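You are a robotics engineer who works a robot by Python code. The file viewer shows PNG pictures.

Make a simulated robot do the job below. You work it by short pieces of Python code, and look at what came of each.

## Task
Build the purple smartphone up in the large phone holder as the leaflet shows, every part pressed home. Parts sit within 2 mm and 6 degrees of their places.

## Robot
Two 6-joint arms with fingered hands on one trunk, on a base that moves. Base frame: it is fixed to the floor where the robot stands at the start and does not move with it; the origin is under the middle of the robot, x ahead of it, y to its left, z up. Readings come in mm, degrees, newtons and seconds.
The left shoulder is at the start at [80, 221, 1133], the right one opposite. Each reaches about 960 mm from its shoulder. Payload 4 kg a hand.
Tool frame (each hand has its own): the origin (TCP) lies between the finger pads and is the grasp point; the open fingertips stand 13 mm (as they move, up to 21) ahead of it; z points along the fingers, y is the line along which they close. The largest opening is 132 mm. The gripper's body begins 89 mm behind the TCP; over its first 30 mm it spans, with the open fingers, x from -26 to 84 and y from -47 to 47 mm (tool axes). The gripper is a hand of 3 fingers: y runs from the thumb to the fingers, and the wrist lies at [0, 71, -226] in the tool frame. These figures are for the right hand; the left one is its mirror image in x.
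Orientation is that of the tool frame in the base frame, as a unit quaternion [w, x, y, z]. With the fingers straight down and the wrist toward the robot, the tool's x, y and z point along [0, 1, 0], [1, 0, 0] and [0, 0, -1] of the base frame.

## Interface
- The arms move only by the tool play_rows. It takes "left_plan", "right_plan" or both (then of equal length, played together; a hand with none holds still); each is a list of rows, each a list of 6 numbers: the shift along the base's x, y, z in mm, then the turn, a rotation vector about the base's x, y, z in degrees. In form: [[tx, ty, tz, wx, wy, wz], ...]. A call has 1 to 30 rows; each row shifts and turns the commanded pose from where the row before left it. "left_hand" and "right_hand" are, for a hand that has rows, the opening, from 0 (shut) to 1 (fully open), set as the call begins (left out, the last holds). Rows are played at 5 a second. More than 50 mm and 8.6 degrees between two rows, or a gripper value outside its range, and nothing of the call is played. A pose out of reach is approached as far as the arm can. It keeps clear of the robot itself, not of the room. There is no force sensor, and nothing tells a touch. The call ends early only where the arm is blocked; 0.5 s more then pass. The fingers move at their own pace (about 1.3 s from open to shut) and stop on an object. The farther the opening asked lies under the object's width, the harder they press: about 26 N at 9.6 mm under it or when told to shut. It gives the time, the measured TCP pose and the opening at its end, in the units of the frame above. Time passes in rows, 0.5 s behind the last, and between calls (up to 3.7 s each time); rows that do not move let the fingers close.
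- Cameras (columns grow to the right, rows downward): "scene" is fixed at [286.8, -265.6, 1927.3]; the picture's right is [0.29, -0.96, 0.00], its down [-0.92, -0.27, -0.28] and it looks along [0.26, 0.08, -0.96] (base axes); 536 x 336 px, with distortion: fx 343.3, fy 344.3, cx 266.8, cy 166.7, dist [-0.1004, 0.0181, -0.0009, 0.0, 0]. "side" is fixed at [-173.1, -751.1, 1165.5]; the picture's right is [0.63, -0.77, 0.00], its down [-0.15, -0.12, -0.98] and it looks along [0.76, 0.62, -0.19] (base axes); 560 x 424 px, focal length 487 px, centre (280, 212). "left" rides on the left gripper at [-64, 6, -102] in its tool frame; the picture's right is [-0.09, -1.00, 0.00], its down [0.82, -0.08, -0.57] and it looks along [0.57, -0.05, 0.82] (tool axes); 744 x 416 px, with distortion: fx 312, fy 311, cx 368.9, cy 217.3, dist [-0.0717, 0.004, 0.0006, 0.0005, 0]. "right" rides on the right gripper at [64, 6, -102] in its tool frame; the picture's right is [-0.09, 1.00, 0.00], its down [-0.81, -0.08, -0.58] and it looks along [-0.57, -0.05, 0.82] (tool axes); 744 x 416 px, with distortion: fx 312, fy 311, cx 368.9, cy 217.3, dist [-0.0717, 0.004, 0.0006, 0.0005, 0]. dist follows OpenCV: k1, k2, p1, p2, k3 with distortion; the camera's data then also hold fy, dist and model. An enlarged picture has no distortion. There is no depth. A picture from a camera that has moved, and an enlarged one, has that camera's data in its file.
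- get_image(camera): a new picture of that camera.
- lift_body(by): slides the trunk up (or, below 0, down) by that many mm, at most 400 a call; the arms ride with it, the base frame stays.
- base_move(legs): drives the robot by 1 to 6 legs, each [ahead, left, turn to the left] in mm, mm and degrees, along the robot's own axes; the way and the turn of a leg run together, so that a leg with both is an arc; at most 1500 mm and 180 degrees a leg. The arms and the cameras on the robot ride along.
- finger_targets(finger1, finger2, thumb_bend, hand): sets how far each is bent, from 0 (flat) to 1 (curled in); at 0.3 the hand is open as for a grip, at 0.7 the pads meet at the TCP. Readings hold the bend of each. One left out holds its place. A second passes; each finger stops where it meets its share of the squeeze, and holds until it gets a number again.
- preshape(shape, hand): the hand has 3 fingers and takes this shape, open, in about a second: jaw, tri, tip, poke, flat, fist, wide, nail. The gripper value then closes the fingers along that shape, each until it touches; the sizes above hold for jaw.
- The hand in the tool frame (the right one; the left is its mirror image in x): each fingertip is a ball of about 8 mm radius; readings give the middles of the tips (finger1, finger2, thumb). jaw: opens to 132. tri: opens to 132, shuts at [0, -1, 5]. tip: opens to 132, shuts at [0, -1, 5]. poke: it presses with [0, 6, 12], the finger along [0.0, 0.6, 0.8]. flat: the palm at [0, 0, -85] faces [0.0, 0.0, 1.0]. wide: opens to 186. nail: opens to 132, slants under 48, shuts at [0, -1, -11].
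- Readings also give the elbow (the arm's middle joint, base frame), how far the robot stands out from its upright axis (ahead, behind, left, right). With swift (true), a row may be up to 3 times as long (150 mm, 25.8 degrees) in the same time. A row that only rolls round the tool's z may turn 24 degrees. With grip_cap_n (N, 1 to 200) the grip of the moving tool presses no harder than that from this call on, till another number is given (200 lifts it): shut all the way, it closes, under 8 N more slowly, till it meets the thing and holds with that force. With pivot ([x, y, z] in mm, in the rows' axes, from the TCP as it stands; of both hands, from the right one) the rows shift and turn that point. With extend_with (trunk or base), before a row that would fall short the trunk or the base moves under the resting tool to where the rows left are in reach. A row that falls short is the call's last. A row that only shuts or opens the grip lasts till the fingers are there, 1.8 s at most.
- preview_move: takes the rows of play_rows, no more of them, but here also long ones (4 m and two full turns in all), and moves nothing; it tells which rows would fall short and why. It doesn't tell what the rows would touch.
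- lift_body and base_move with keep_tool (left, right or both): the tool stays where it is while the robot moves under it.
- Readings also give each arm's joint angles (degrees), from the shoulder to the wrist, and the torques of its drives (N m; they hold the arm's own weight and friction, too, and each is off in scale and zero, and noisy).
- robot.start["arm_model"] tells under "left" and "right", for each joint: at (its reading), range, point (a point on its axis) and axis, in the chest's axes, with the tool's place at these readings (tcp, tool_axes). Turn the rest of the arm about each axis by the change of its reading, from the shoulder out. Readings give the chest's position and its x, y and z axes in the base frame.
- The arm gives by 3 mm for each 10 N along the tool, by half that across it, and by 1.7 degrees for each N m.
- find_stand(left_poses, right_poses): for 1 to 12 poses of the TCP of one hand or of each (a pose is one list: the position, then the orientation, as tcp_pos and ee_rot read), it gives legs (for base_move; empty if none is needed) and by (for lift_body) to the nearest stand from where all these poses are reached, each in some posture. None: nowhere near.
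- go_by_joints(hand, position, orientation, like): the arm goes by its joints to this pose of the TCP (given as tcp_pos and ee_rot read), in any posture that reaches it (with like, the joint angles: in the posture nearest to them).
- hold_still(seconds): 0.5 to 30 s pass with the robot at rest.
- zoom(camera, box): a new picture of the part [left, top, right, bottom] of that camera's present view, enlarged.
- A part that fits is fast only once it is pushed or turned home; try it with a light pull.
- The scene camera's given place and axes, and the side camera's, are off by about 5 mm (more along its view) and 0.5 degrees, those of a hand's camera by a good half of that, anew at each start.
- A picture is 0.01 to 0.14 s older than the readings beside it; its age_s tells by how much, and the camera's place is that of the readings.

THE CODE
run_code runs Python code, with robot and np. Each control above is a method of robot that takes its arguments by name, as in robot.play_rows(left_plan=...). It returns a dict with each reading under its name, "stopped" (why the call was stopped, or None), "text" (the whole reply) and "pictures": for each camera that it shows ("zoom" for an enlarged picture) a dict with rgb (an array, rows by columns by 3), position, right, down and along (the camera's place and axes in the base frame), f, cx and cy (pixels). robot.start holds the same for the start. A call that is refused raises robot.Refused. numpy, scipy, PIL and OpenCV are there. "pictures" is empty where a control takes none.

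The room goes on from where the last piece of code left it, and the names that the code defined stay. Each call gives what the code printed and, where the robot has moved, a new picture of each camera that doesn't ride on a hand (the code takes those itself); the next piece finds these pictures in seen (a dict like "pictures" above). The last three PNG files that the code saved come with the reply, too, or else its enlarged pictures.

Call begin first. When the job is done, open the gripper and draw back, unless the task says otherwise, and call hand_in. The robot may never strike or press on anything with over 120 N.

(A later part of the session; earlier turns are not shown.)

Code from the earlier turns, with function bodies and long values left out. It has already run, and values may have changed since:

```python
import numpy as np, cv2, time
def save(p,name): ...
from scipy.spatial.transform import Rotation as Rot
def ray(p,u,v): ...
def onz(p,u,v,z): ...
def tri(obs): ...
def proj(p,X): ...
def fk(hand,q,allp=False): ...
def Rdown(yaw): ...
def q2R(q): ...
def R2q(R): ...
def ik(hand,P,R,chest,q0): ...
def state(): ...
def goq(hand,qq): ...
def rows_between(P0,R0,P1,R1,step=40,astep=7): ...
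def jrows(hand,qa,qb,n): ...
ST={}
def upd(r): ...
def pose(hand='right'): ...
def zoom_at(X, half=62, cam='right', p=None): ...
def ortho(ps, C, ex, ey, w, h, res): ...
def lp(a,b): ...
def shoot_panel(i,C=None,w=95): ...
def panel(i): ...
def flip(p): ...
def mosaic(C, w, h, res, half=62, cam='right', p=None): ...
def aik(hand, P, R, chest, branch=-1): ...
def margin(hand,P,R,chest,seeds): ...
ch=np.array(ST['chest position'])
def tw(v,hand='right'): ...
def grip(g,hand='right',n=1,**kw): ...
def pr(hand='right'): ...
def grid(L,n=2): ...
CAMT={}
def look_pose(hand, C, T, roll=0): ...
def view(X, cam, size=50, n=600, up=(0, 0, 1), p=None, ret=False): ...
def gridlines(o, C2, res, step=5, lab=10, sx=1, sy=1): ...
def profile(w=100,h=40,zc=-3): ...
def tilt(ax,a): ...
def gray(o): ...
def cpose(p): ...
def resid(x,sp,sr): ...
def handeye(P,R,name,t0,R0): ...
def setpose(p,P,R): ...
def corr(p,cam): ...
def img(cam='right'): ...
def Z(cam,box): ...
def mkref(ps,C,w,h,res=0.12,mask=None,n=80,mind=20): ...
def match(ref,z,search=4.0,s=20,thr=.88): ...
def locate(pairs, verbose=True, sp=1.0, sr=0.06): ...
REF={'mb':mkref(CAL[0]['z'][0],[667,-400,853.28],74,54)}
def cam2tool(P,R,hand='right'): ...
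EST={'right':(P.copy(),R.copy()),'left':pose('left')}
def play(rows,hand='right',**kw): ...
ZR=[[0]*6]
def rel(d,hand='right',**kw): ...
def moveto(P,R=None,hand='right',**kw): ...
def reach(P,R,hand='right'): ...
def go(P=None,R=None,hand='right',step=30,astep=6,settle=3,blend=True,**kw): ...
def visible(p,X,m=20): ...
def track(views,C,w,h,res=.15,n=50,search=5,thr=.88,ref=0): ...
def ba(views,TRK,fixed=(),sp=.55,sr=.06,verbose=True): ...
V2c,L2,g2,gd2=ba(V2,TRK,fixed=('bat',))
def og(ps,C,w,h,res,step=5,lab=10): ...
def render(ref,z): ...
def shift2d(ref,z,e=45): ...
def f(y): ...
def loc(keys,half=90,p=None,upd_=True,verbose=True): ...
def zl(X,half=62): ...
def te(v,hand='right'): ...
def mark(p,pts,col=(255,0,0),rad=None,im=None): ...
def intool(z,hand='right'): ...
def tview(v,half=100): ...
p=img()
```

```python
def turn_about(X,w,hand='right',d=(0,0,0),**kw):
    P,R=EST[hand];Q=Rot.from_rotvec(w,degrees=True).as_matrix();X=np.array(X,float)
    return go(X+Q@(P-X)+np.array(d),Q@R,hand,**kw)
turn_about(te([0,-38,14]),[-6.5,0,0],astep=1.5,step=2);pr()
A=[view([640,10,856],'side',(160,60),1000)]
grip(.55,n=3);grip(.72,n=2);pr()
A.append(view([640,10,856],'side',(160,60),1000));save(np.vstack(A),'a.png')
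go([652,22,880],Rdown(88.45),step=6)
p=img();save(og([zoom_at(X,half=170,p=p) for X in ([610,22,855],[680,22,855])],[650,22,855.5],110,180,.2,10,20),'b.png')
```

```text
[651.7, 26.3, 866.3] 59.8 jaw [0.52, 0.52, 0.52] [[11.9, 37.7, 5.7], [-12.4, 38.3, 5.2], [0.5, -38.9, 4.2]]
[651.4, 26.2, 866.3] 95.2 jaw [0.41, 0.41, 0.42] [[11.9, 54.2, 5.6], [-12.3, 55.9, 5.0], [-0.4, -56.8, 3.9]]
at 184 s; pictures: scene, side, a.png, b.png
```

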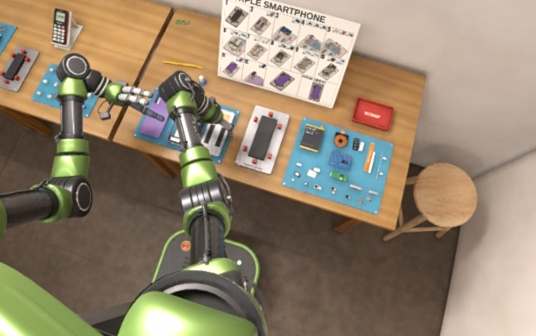

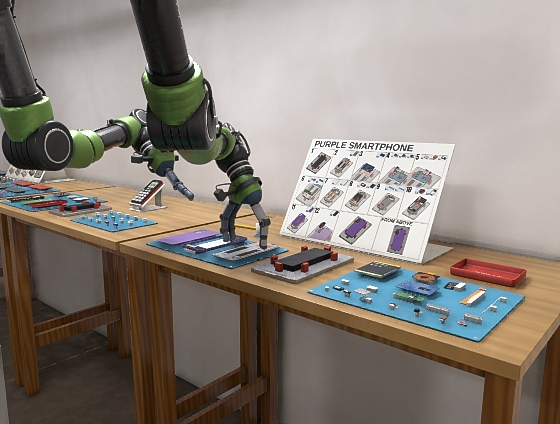

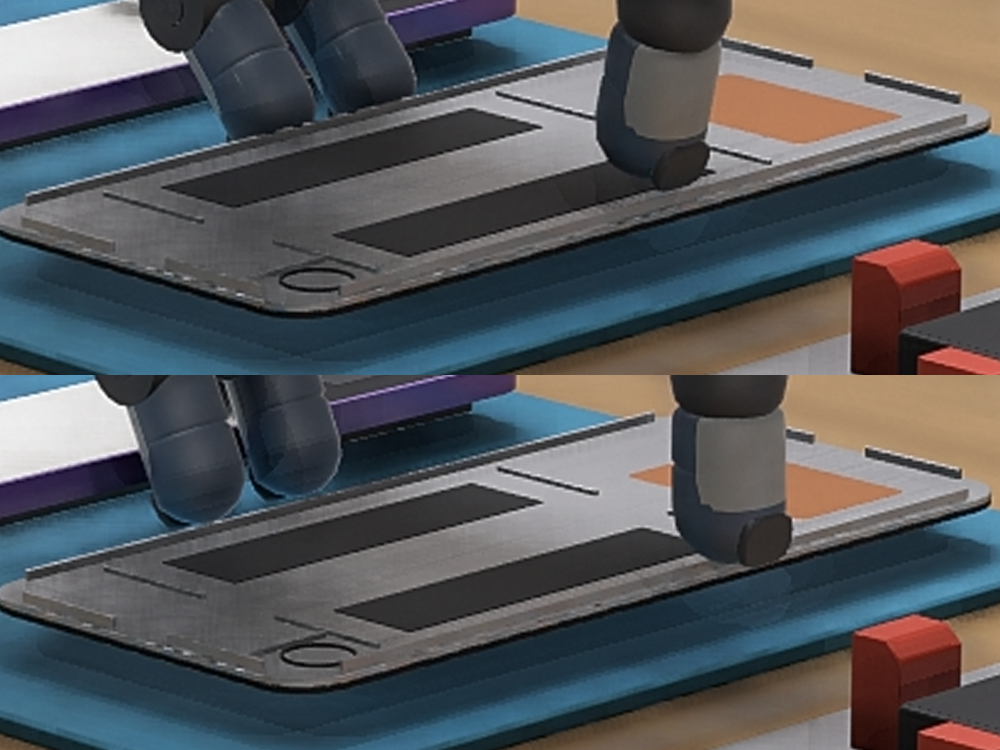

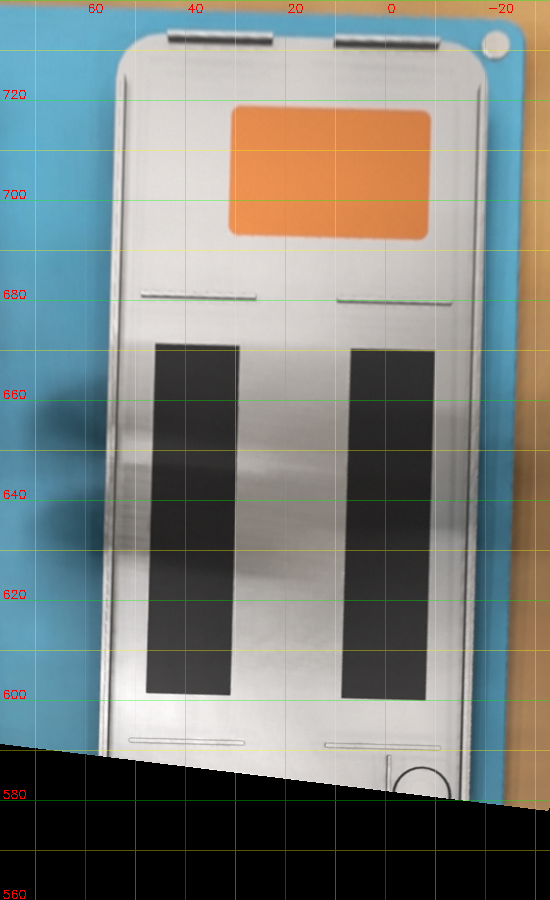

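```python
print(ST['right_elbow'],ST['left_joint angles'],ST['left_tcp_pos'])
def left_view_pose(C,T,roll,off=0):
    # aim so that T shows 'off' degrees above the picture's centre
    P,R=look_pose('left',np.array(C,float),T,roll);t,Rt=CAMT['left'];Rc=R@Rt@Rot.from_euler('x',-off,degrees=True).as_matrix()
    R=Rc@Rt.T;U,_,V=np.linalg.svd(R);R=U@V;return np.array(C)-R@t,R
for C,T in (([450,10,890],[652,0,856]),([450,-110,900],[672,-135,868]),([400,-250,900],[570,-330,850])):
  for roll in (60,90,120):
    P,R=left_view_pose(C,T,roll,20)
    q,m=margin('left',P,R,ch,[ST['left_joint angles'],[-30,-15,0,100,22,-52,-31],[0,0,0,90,-40,-60,0]]);pts=fk('left',q,True)[2]
    print(roll,P.round(0),R[:,2],q.round(0),int(m),(pts[5]+ch).round(0),(pts[3]+ch).round(0))
```

```text
[371.6, -98.8, 1158.8] [20.1, 10.7, 0.0, 91.0, 46.4, -114.3, -101.3] [599.8, 157.7, 1050.4]
60 [562.  34. 854.] [ 0.96 -0.27 -0.03] [-30. -21.   0.  86.  23. -13.   7.] 44 [355. 125. 925.] [ 103.  272. 1107.]
90 [565.  39. 871.] [ 0.94 -0.3  -0.16] [-35. -22.   0.  96. -22. -37.  29.] 43 [363. 101. 977.] [ 102.  283. 1109.]
120 [567.  34. 888.] [ 0.92 -0.27 -0.29] [-44. -19.   0. 100. -40. -62.  22.] 46 [ 366.   54. 1010.] [ 126.  282. 1104.]
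60 [564. -93. 866.] [ 0.94 -0.33 -0.01] [-51. -11.   0.  79. -33. -17.  71.] 55 [362.  11. 932.] [ 170.  246. 1095.]
90 [567. -88. 884.] [ 0.92 -0.36 -0.14] [-53. -11.   0.  88. -32. -46.  46.] 53 [366. -14. 984.] [ 171.  247. 1095.]
120 [569. -93. 901.] [ 0.91 -0.33 -0.26] [-58.  -6.   0.  90. -43. -71.  30.] 44 [ 366.  -60. 1018.] [ 188.  224. 1093.]
60 [ 509. -268.  854.] [ 0.78 -0.61 -0.12] [-63.   4.   0.  66.  -3. -21.  42.] 43 [ 359. -109.  944.] [ 219.  164. 1099.]
90 [ 515. -266.  870.] [ 0.74 -0.63 -0.25] [-64.   5.   0.  74. -20. -47.  33.] 42 [ 361. -136.  995.] [ 220.  159. 1099.]
120 [ 517. -272.  887.] [ 0.72 -0.59 -0.37] [-69.   9.   0.  74. -35. -68.  20.] 38 [ 349. -182. 1028.] [ 227.  129. 1106.]
at 184 s; pictures: none, as the robot has not moved
```

```python
upd(robot.preshape(shape='fist',hand='left'))
P,R=left_view_pose([410,15,892],[652,5,856],115,20)
q,m=margin('left',P,R,ch,[[-44,-19,0,100,-40,-62,22]]);print(P,q,m)
Pw=P+[-30,150,80];qw,m=margin('left',Pw,R,ch,[q]);print(qw,m)
ql=np.array(ST['left_joint angles'])
for t in np.linspace(0,1,6):
    PP,RR,pts=fk('left',ql+(qw-ql)*t,True);print((PP+ch).round(0),(pts[5]+ch).round(0),(pts[3]+ch).round(0))
rows=jrows('left',ql,qw,10);print(len(rows),robot.preview_move(left_plan=rows[:30])['text'])
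LP=(P,R)
```

```text
[526.89  41.72 889.49] [-49.26 -24.99   0.   103.05 -41.01 -60.77  32.61] 41.01464423377976
[ -2.   -43.51   0.   125.41 -12.04 -41.34 -23.67] 22.48897511043517
[ 597.  156. 1054.] [ 613.  375. 1142.] [ 291.  258. 1109.]
[598. 130. 975.] [ 557.  324. 1104.] [ 226.  231. 1095.]
[585. 134. 920.] [ 494.  281. 1080.] [ 157.  214. 1095.]
[561. 155. 899.] [ 427.  249. 1069.] [  87.  209. 1108.]
[531. 179. 918.] [ 358.  228. 1072.] [  20.  214. 1134.]
[497. 192. 969.] [ 293.  217. 1086.] [ -40.  229. 1171.]
18 every row is in reach
left fingertips at the last pose, as now bent (base frame): [[423.0, 219.0, 950.0], [431.0, 239.0, 960.0], [507.0, 188.0, 966.0]]
at 186 s; pictures: scene, side
```

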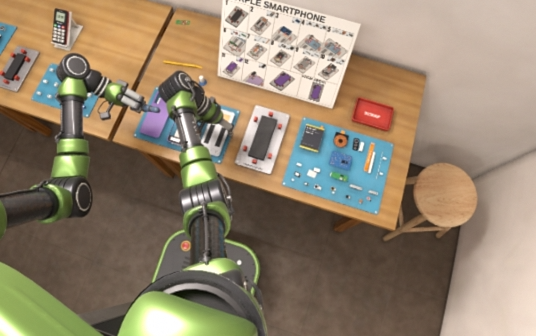

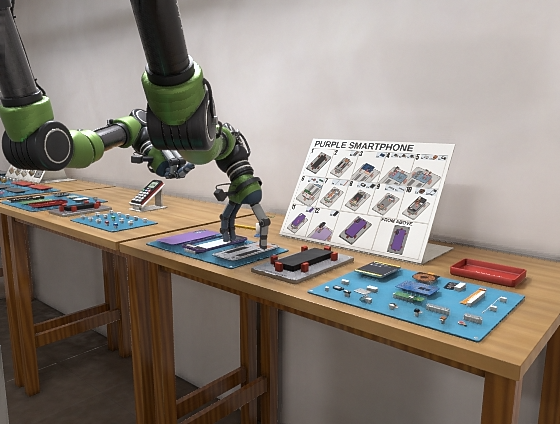

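```python
EST['left']=pose('left')
Pw=P+[-15,130,100]
P0,R0=EST['left'];w=Rot.from_matrix(R@R0.T).as_rotvec();qq=ql
for t in np.linspace(0,1,7):
    qq,e=ik('left',P0+(Pw-P0)*t,Rot.from_rotvec(w*t).as_matrix()@R0,ch,qq);print(qq.round(0),round(e,1))
print(robot.preview_move(left_plan=rows_between(P0,R0,Pw,R,30,6))['text'])
go(Pw,R,'left');go(P+[-15,0,25],R,'left');go(P,R,'left',step=10);print(ST['left_tcp_pos'],ST['left_joint angles'])
p=img('left');save(p,'a.png')
```

```text
[  20.   11.    0.   90.   46. -114. -102.] 0.0
[  23.    2.    0.  102.   44. -107.  -96.] 0.0
[ 24.  -8.   0. 113.  39. -98. -90.] 0.0
[ 23. -18.   0. 121.  34. -86. -84.] 0.0
[ 20. -28.   0. 126.  27. -71. -75.] 0.0
[  9. -37.   0. 129.  12. -55. -55.] 0.0
[-11. -41.   0. 128. -19. -48. -13.] 0.0
left hand would fall short: row 9, 10, 11, 12, 13, 14 (row 9: the arm would meet the robot's body; short by 7.0 mm and 5.0 degrees; another posture of the arm reaches the last pose; with extend_with the robot looks for a place from which the rows are in reach)
left fingertips at the last pose, as now bent (base frame): [[434.0, 198.0, 973.0], [442.0, 218.0, 983.0], [518.0, 167.0, 989.0]]
off by [37.71 -6.42 26.01] [-10.17   6.59 -31.23] [22.2, -22.9, 0.0, 124.1, 31.4, -79.9, -81.0]
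off by [ 37.51 123.08 101.11] [-10.17   6.59 -31.23] [22.1, -23.0, 0.0, 124.2, 31.4, -79.9, -80.9]
off by [ 22.11 122.98 125.01] [-10.17   6.59 -31.23] [22.1, -23.0, 0.0, 124.2, 31.4, -79.9, -80.9]
[549.0, 164.7, 1014.5] [22.1, -23.0, 0.0, 124.2, 31.4, -79.9, -80.9]
at 189 s; pictures: scene, side, a.png
```

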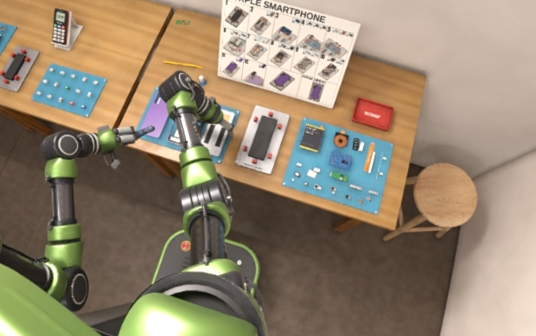

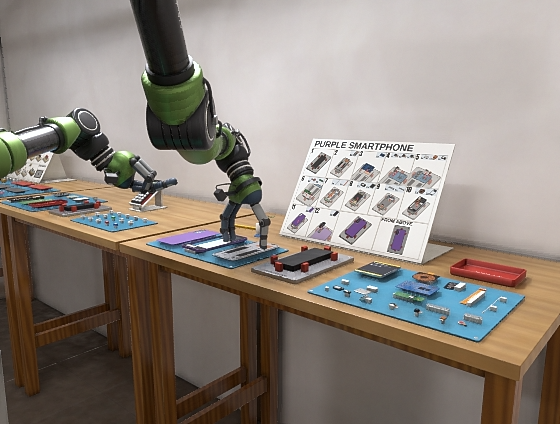

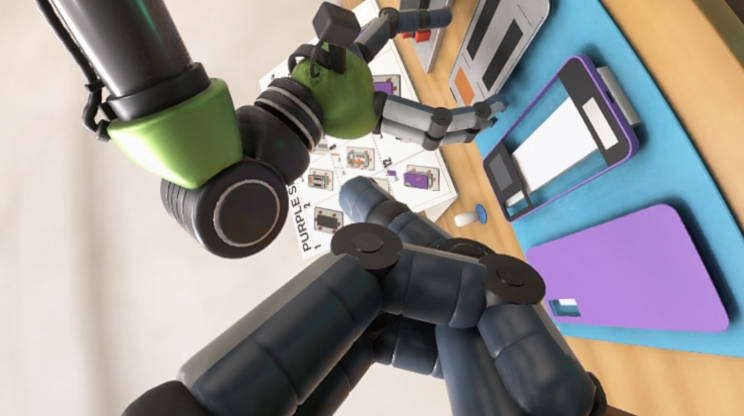

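```python
_go=go
def go(P=None,R=None,hand='right',free=False,**kw):
    P0,R0=EST[hand];Pt=P0 if P is None else np.array(P,float)
    r=_go(P,R,hand,**kw)
    if not free and (np.linalg.norm(pose(hand)[0]-Pt)>6 or r['stopped']): raise Exception('fell short: '+r['text'][:300])
    return r
def prev(way,hand='left'):
    P0,R0=EST[hand];rows=[]
    for P,R in way: rows+=rows_between(P0,R0,P,R,1e4,1e4);P0,R0=np.array(P,float),R
    return robot.preview_move(**{hand+'_plan':rows})['text'].split('\n')[0]
def lpose(T,az,el,dist,roll,off=20):
    C=np.array(T,float)+dist*np.array([np.cos(np.radians(az))*np.cos(np.radians(el)),np.sin(np.radians(az))*np.cos(np.radians(el)),np.sin(np.radians(el))])
    return left_view_pose(C,T,roll,off)
EST['left']=pose('left')
for az,roll in ((150,100),(160,100),(170,100),(170,120),(178,115)):
    P,R=lpose([652,0,856],az,10,250,roll)
    print(az,roll,P.round(0),reach(P,R,'left')[1].round(0),prev([(P+[20,20,70],R),(P,R)])[:150])
```

```text
150 100 [555.  96. 885.] [  3. -24.   0. 102.  29. -48. -68.] left hand would fall short: row 1, 2 (row 1: the arm would meet the robot's body; short by 77.0 mm and 7.0 degrees; another posture of the arm reaches
160 100 [540.  77. 885.] [-13. -29.   0. 104.  10. -37. -35.] left hand would fall short: row 1, 2 (row 1: the arm would meet the robot's body; short by 89.0 mm and 16.0 degrees; another posture of the arm reache
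170 100 [528.  57. 885.] [-33. -29.   0. 105. -20. -40.  12.] left hand would fall short: row 1, 2 (row 1: the arm would meet the robot's body; short by 105.0 mm and 26.0 degrees; another posture of the arm reach
170 120 [529.  52. 896.] [-42. -28.   0. 107. -37. -55.  14.] left hand would fall short: row 1, 2 (row 1: the arm would meet the robot's body; short by 104.0 mm and 28.0 degrees; another posture of the arm reach
178 115 [523.  36. 894.] [-51. -25.   0. 105. -39. -64.  32.] left hand would fall short: row 1, 2 (row 1: the arm would meet the robot's body; short by 120.0 mm and 33.0 degrees; another posture of the arm reach
at 189 s; pictures: scene, side
```

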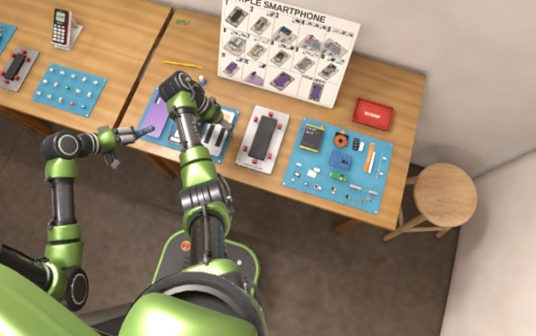

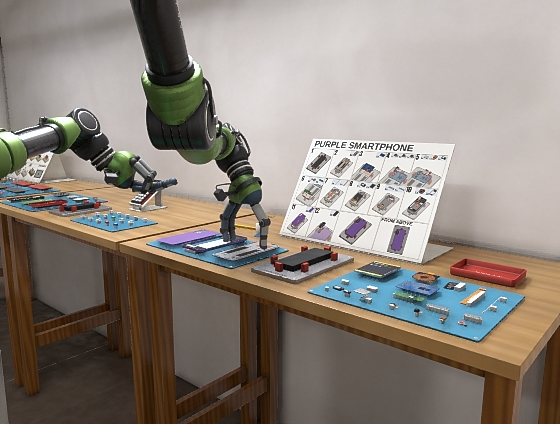

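```python
p=img();zs=[zoom_at(X,half=170,p=p) for X in ([610,22,855],[680,22,855])]
REF['chasM']=mkref(zs,[640,18.5,854.8],60,96,res=.15,n=24)
save(og(zs,[650,18.5,854.8],90,70,.1,5,10),'b.png')
EST['right']=cam2tool(*cpose(p))
go([650.5,18.5,862],Rdown(88.45),step=8,right_hand=.68)
A=[]
for zc in (861,860,859,858,857,856):
    if zc<861: rel([0,0,-1])
    Pc_=EST['right'][0].copy();T=loc(['chasM'],half=200,upd_=False,verbose=False)
    print(Pc_,T[0],ST['right_tcp_pos'],ST['right_fingertips'],ST['right_joint torques'][1:4])
    if zc in (861,859,857,856): A.append(view([650,-26,852],'side',(40,26),500))
save(grid(A),'a.png')
```

```text
[650.5  18.5 862. ] [650.5   18.37 861.73] [650.9, 18.5, 860.8] [[12.3, 53.6, 6.1], [-12.5, 53.2, 4.7], [-0.5, -53.9, 4.0]] [18.78, -0.78, 9.05]
[650.5  18.5 861. ] [650.46  18.76 860.96] [652.6, 20.3, 860.4] [[12.3, 53.6, 6.1], [-12.5, 53.2, 4.7], [-0.5, -53.9, 4.0]] [18.97, -0.58, 9.16]
[650.5  18.5 860. ] [650.73  18.73 859.53] [652.1, 19.4, 858.2] [[12.3, 53.6, 6.1], [-12.5, 53.2, 4.7], [-0.5, -53.9, 4.0]] [19.17, -0.71, 8.7]
[650.5  18.5 859. ] [651.03  18.48 858.93] [652.4, 19.0, 857.7] [[12.3, 53.6, 6.1], [-12.5, 53.2, 4.7], [-0.5, -53.9, 4.0]] [18.4, -0.77, 9.72]
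[650.5  18.5 858. ] [650.99  18.57 858.17] [652.3, 19.7, 857.7] [[11.9, 53.5, 4.5], [-12.5, 53.2, 4.7], [-0.5, -53.9, 4.0]] [16.78, -0.85, 7.35]
[650.5  18.5 857. ] [650.78  18.16 858.44] [652.6, 19.2, 857.5] [[11.9, 53.5, 4.5], [-12.5, 53.2, 4.7], [-0.5, -53.9, 4.0]] [16.93, -1.06, 8.2]
at 195 s; pictures: scene, side, b.png, a.png
```

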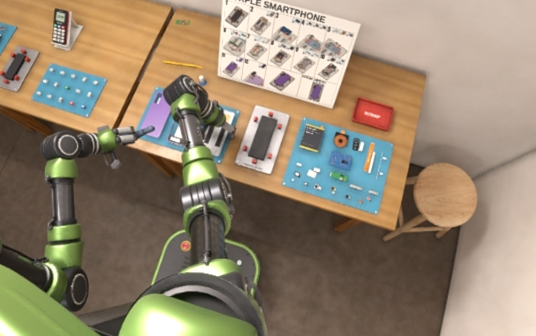

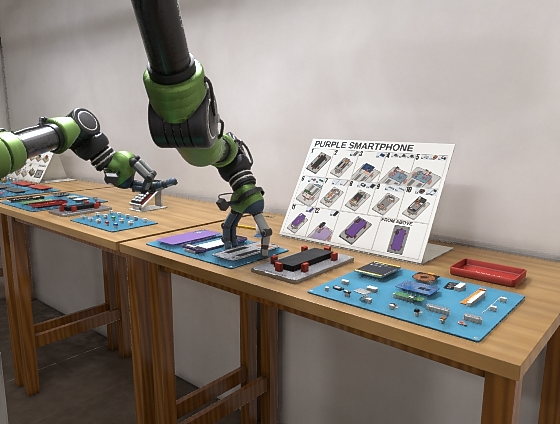

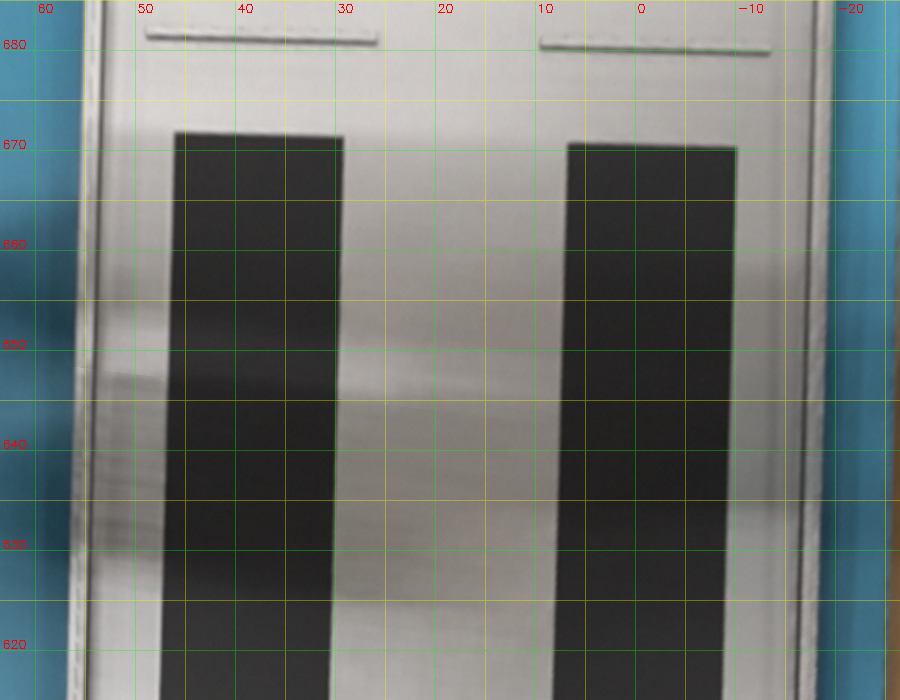

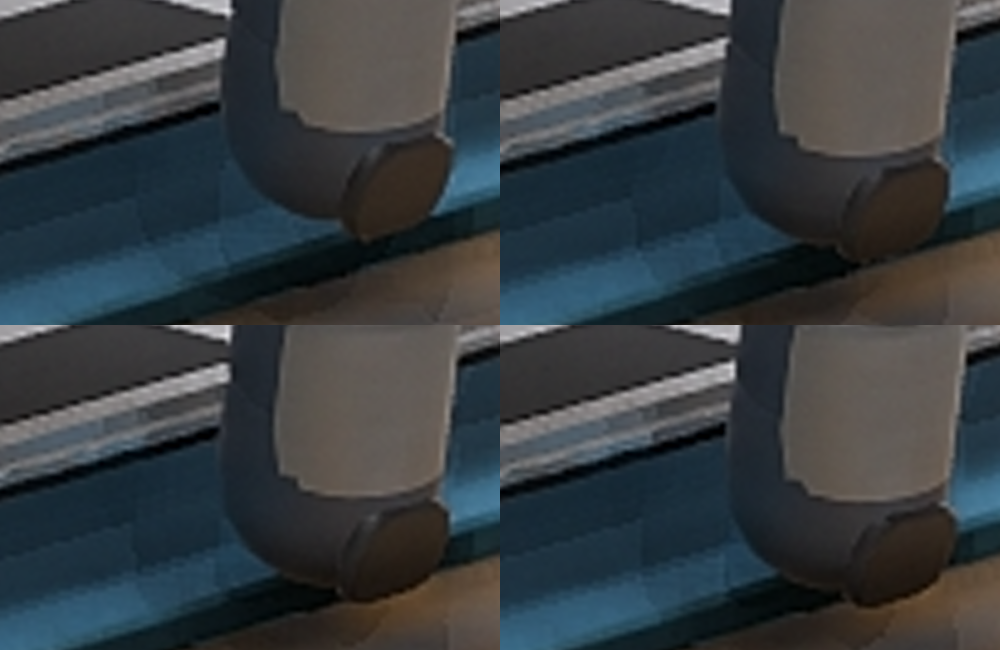

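```python
rel([0,0,1.2])
A=[]
def sv(X,size=(40,26),n=500): return view(X,'side',size,n)
grip(0.51,grip_cap_n=4,n=1);grip(.51,n=3);pr();print(loc(['chasM'],half=200,upd_=False,verbose=False)[0])
A.append(sv([650,-22,854],(50,26),600))
for k in range(3):
    rel([0,0,1.5+k]);pr();A.append(sv([650,-22,854],(50,26),600))
save(grid(A),'a.png')
```

```text
[652.0, 19.4, 857.7] 70.2 jaw [0.48, 0.48, 0.49] [[12.6, 44.0, 4.7], [-12.5, 43.6, 5.0], [0.6, -43.4, 4.7]]
[650.25  17.9  858.41]
[652.2, 19.2, 857.9] 70.2 jaw [0.48, 0.48, 0.49] [[12.6, 44.0, 4.7], [-12.5, 43.6, 5.0], [0.6, -43.4, 4.7]]
[651.9, 18.4, 861.1] 70.2 jaw [0.48, 0.48, 0.49] [[12.6, 44.0, 4.7], [-12.5, 43.6, 5.0], [0.6, -43.4, 4.7]]
[652.6, 17.2, 864.6] 70.2 jaw [0.48, 0.48, 0.49] [[12.6, 44.0, 4.7], [-12.5, 43.6, 5.0], [0.6, -43.4, 4.7]]
at 201 s; pictures: scene, side, a.png
```

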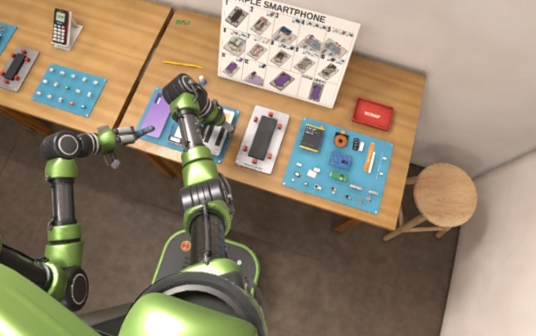

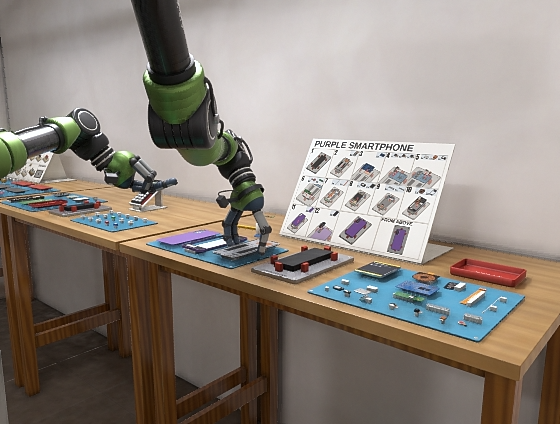

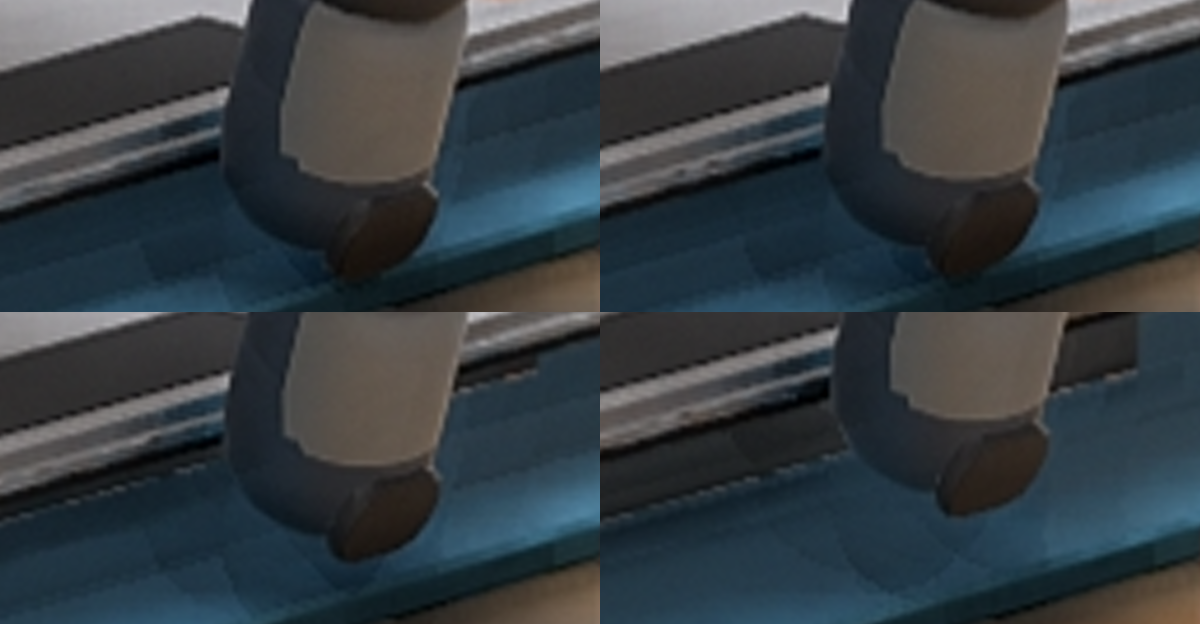

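```python
go([650.5,18,888],step=6);go([672,-136,888],Rdown(88.55),step=20);go([672,-136,879],step=4);pr()
p=img();save(flip(p),'a.png')
zs=[zoom_at(X,half=190,p=p) for X in ([640,-136,870],[710,-136,870])];print(cam2tool(*cpose(p))[0])
save(np.hstack([og(zs,[685,-135,z],110,170,.2,5,10) for z in (866.5,875.3)]),'b.png')
save(sv([660,-135,868],(190,70),1100),'c.png')
```

```text
[673.0, -134.4, 878.0] 70.2 jaw [0.48, 0.48, 0.49] [[12.6, 44.0, 4.7], [-12.5, 43.6, 5.0], [0.6, -43.4, 4.7]]
[ 671.08 -135.47  878.78]
at 207 s; pictures: scene, side, a.png, b.png, c.png
```

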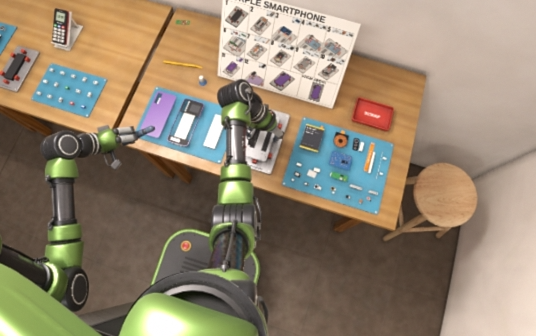

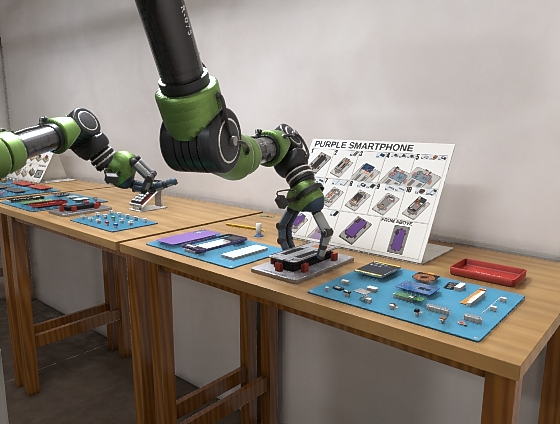

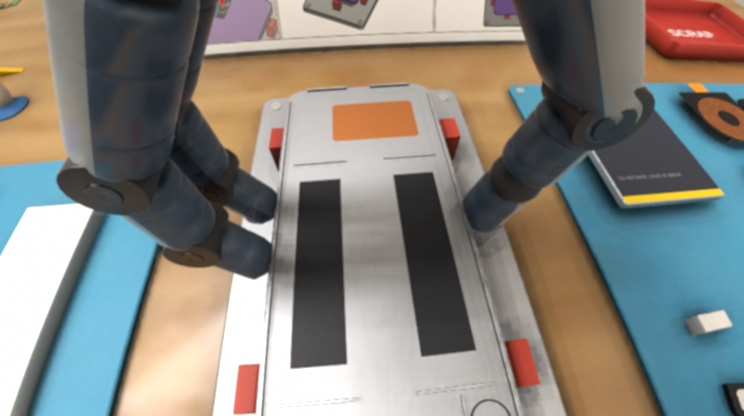

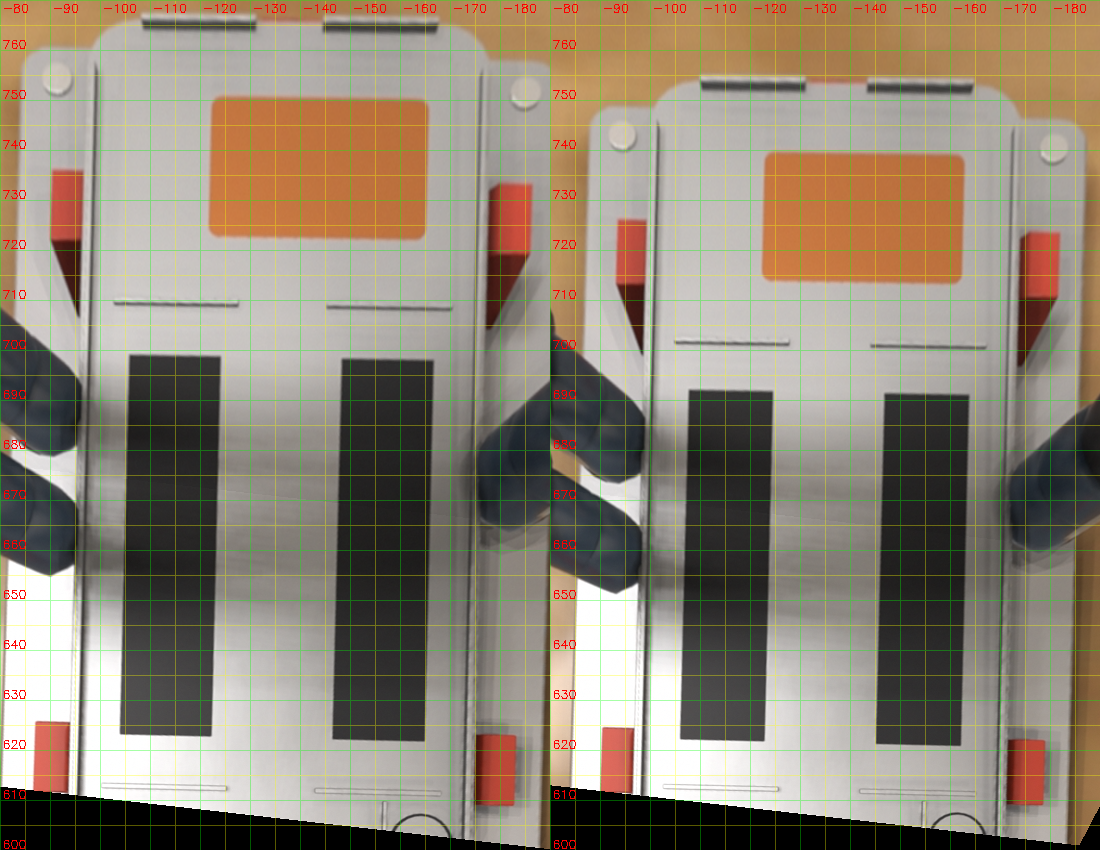

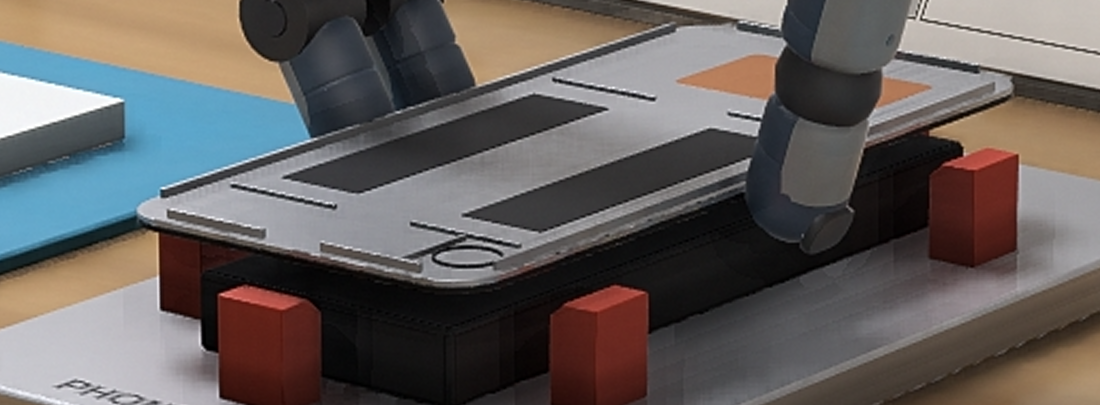

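```python
rel([-.3,-1.5,-2],step=2);A=[sv([660,-135,868],(190,60),1100)]
rel([0,0,-6.8],step=1.5);pr();A.append(sv([660,-135,868],(190,60),1100))
save(np.vstack(A),'a.png')
p=img();zs=[zoom_at(X,half=190,p=p) for X in ([640,-136,870],[710,-136,870])];print(cam2tool(*cpose(p))[0])
save(og(zs,[685,-135,867],110,170,.2,5,10),'b.png')
```

```text
[673.8, -136.3, 869.3] 70.2 jaw [0.48, 0.48, 0.49] [[12.6, 44.0, 4.7], [-12.5, 43.6, 5.0], [0.6, -43.4, 4.7]]
[ 670.95 -138.51  870.35]
at 210 s; pictures: scene, side, a.png, b.png
```

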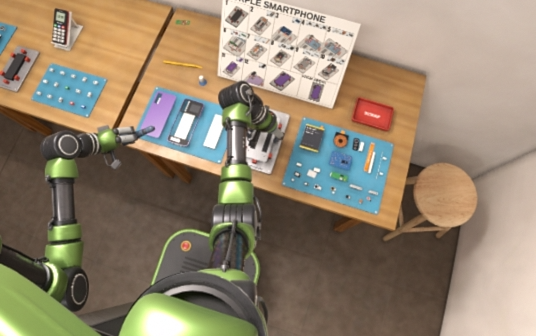

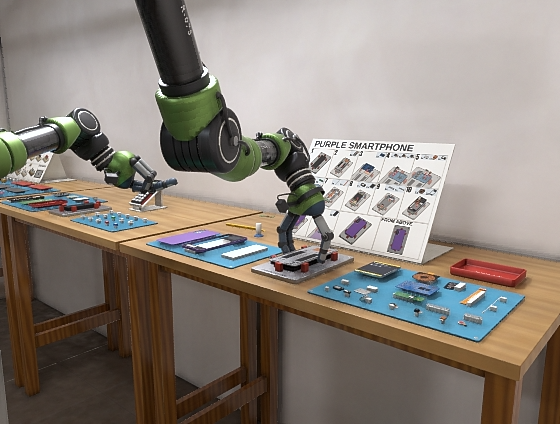

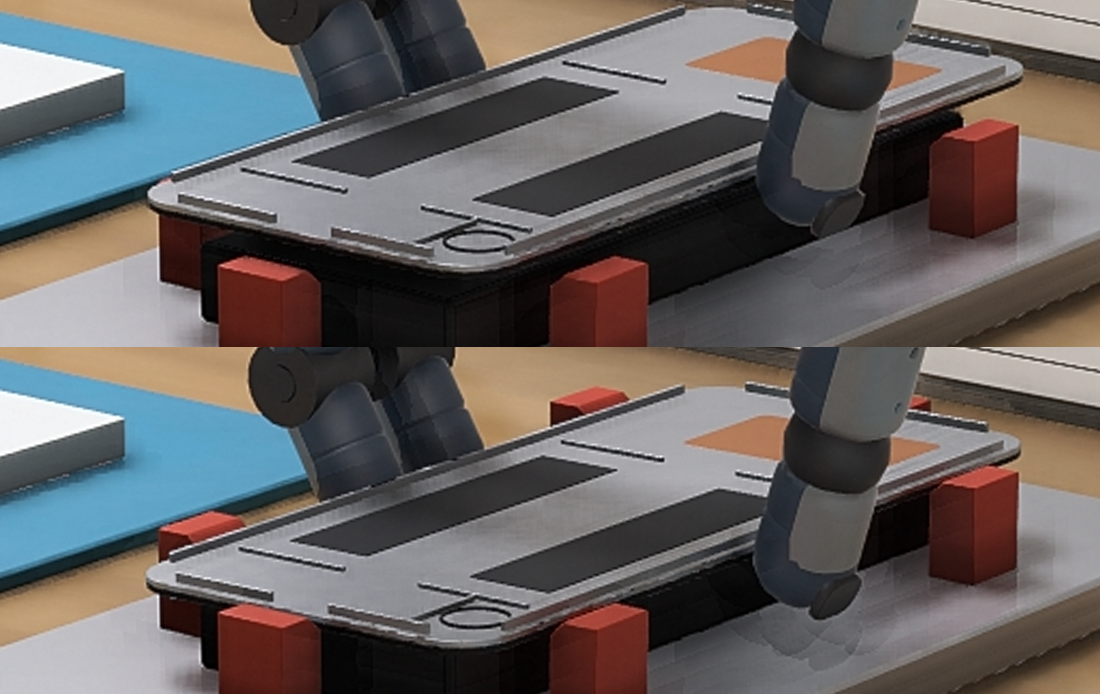

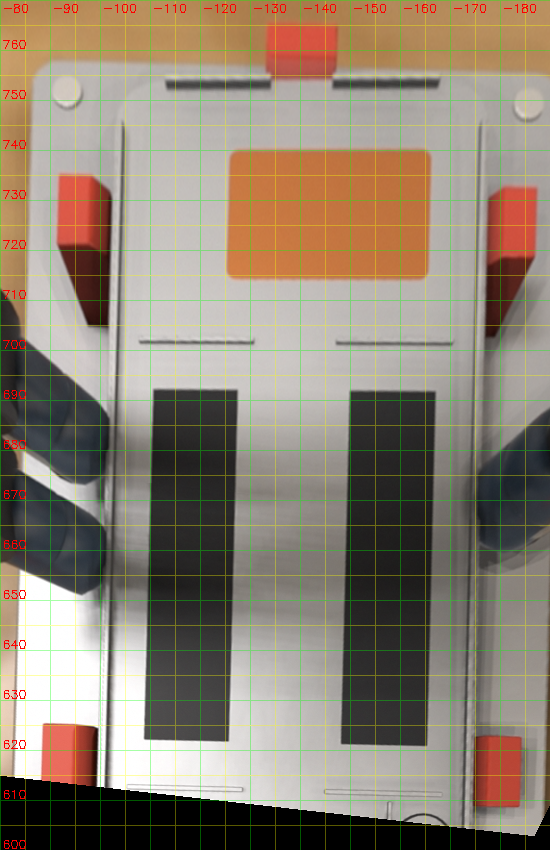

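```python
grip(.66,n=2);go([672,-136,900],step=8)
go([628,-136,905]);loc(['text'],half=120)
zs=[zl(X,130) for X in ([600,-135,867],[660,-135,867],[730,-135,867])]
save(og(zs,[672,-135,866.8],100,190,.16,5,10),'a.png')
save(sv([660,-135,868],(190,60),1100),'b.png')
```

```text
off by [ 1.9  0.5 -2.5] [0.12 0.07 0.14] [-19.5, 13.3, 0.0, 86.0, -39.8, -110.5, -80.1]
loc n 29 [ 1.63  1.59 -0.93  0.02 -0.01  0.04] res 0.007
tool [ 629.66 -134.93  903.84] [-0.    0.4  -1.27] est-vis [-1.09 -0.92  0.41]
at 214 s; pictures: scene, side, a.png, b.png
```

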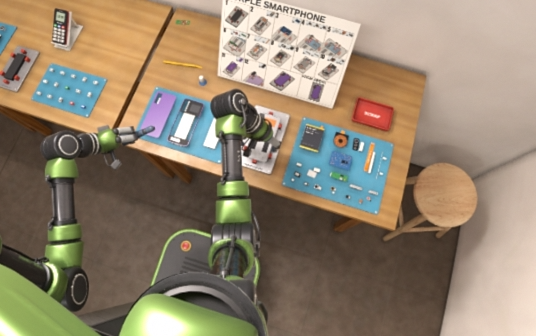

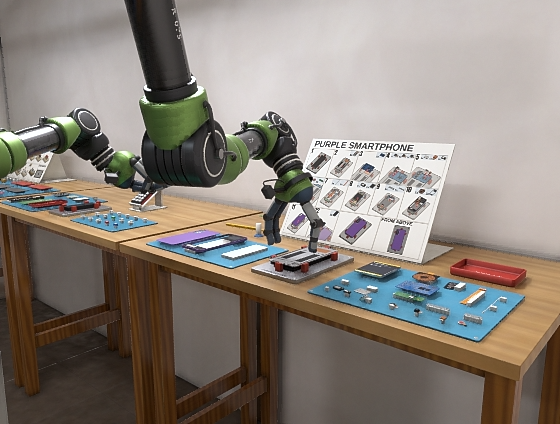

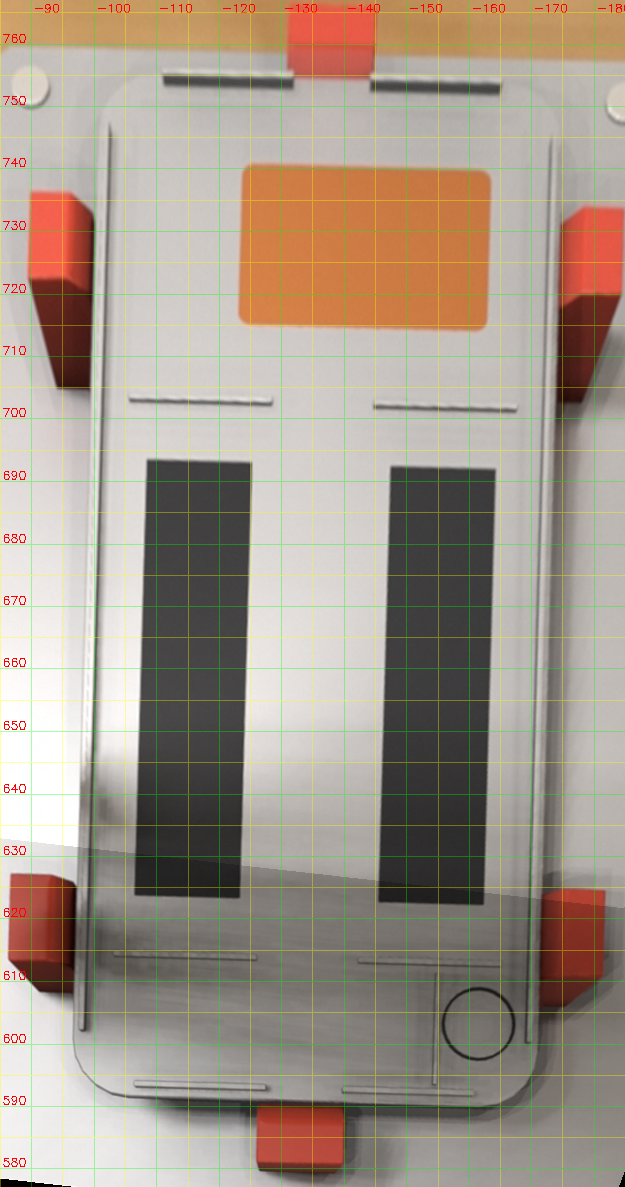

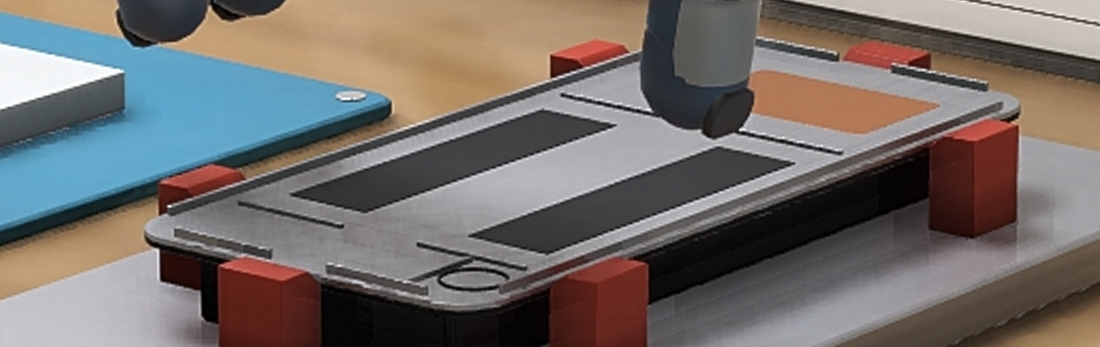

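```python
REF['chas']=mkref(zs,[655,-135,866.3],62,110,res=.15,n=30)
before=view([660,-135,868],'side',(190,60),1100)
def force(tq0):
    # vertical force from the change of shoulder and elbow torques
    q=ST['right_joint angles'];P,R,pts=fk('right',q,True);l2=np.hypot(*(P-pts[1])[:2])/1e3
    return (tq0[1]-ST['right_joint torques'][1])/l2
grip(.12,n=1,grip_cap_n=20);go([672.5,-135.3,886],Rdown(88.5),step=8);tq=ST['right_joint torques']
for k in range(6):
    rel([0,0,-2],blend=False);print(EST['right'][0],ST['right_tcp_pos'],round(force(tq),1),ST['right_fingertips'])
upd(robot.hold_still(seconds=1));print(ST['right_tcp_pos'],round(force(tq),1))
go([672.5,-135.3,905],step=6,blend=False)
after=view([660,-135,868],'side',(190,60),1100);save(np.vstack([before,after,np.uint8(np.clip(128+2*(after.astype(int)-before),0,255))]),'a.png')
```

```text
[ 672.41 -135.51  884.21] [671.2, -136.5, 883.5] -0.3 [[12.1, 14.7, 5.1], [-11.5, 16.5, 5.5], [-0.2, -16.4, 3.8]]
[ 672.41 -135.51  882.21] [671.7, -136.1, 882.1] -0.3 [[12.1, 14.7, 5.1], [-11.5, 16.5, 5.5], [-0.2, -16.4, 3.8]]
[ 672.41 -135.51  880.21] [672.7, -135.9, 880.7] 1.0 [[12.1, 14.7, 5.1], [-11.5, 16.5, 5.5], [-0.2, -16.4, 3.8]]
[ 672.41 -135.51  878.21] [672.8, -136.0, 880.9] 3.3 [[12.1, 14.7, 5.1], [-11.5, 16.5, 5.5], [-0.2, -16.4, 3.8]]
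off by [ 0.09 -0.19  4.09] [-0.32 -0.25 -0.02] [-17.8, 19.7, 0.0, 72.9, -38.7, -104.2, -76.2]
[ 672.41 -135.51  876.21] [672.5, -135.7, 880.3] 7.2 [[12.1, 14.7, 5.1], [-11.5, 16.5, 5.5], [-0.2, -16.4, 3.8]]
off by [ 0.19 -0.19  6.49] [-0.44 -0.25 -0.13] [-17.9, 19.9, 0.0, 72.7, -38.9, -104.3, -76.1]
Traceback (most recent call last):
  File "code63", line 9, in <module>
    rel([0,0,-2],blend=False);print(EST['right'][0],ST['right_tcp_pos'],round(force(tq),1),ST['right_fingertips'])
    ~~~^^^^^^^^^^^^^^^^^^^^^^
  File "code38", line 23, in rel
    def rel(d,hand='right',**kw): return go(EST[hand][0]+np.array(d,float),None,hand,**kw)
                                         ~~^^^^^^^^^^^^^^^^^^^^^^^^^^^^^^^^^^^^^^^^^^^^^^^
  File "code57", line 5, in go
    if not free and (np.linalg.norm(pose(hand)[0]-Pt)>6 or r['stopped']): raise Exception('fell short: '+r['text'][:300])
                                                                          ^^^^^^^^^^^^^^^^^^^^^^^^^^^^^^^^^^^^^^^^^^^^^^^
Exception: fell short: time: 224.0
left_tcp_pos: [547.8, 163.7, 1015.4]
left_ee_rot: [0.546, 0.772, 0.165, 0.28]
left_finger_gap: 0.0
left_shape: fist
left_bend: [1.0, 1.0, 0.7]
left_fingertips: [[-11.8, -34.1, -76.7], [11.5, -34.3, -77.7], [0.2, 3.2, 4.8]]
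left_joint angles: [22.0, -22.9, 0.0, 124.0, 31.3, -79.9, -80.9]
at 224 s; pictures: scene, side, 574_zoom.png
```

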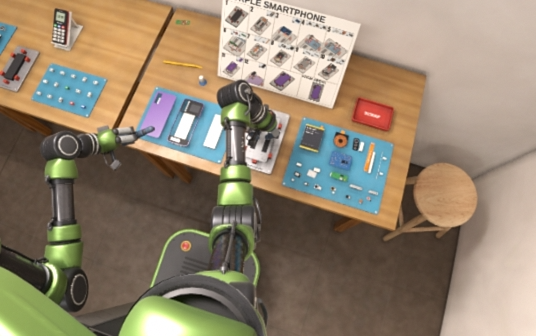

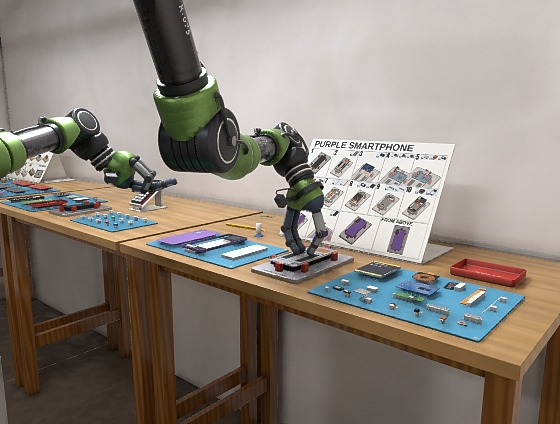

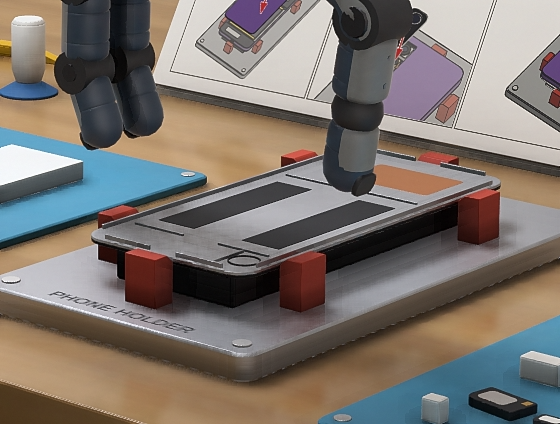

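```python
print(round(force(tq),1))
def push(d,step=1.5,settle=3):
    n=int(max(1,np.ceil(np.linalg.norm(d)/step)));return play([list(np.array(d,float)/n)+[0,0,0]]*n+ZR*settle)
push([0,0,-3]);print(EST['right'][0],ST['right_tcp_pos'],round(force(tq),1),ST['right_fingertips'])
push([0,0,12],step=3);print(EST['right'][0],ST['right_tcp_pos'])
go([672.5,-135.3,915],step=8)
after=view([660,-135,868],'side',(190,60),1100);save(np.vstack([before,after,np.uint8(np.clip(128+2*(after.astype(int)-before),0,255))]),'a.png')
```

```text
10.9
[ 672.41 -135.51  871.21] [672.6, -135.8, 880.6] 15.0 [[12.4, 16.0, 4.6], [-11.5, 16.5, 5.5], [-0.2, -16.4, 3.8]]
[ 672.41 -135.51  883.21] [672.0, -137.4, 883.3]
at 228 s; pictures: scene, side, a.png
```

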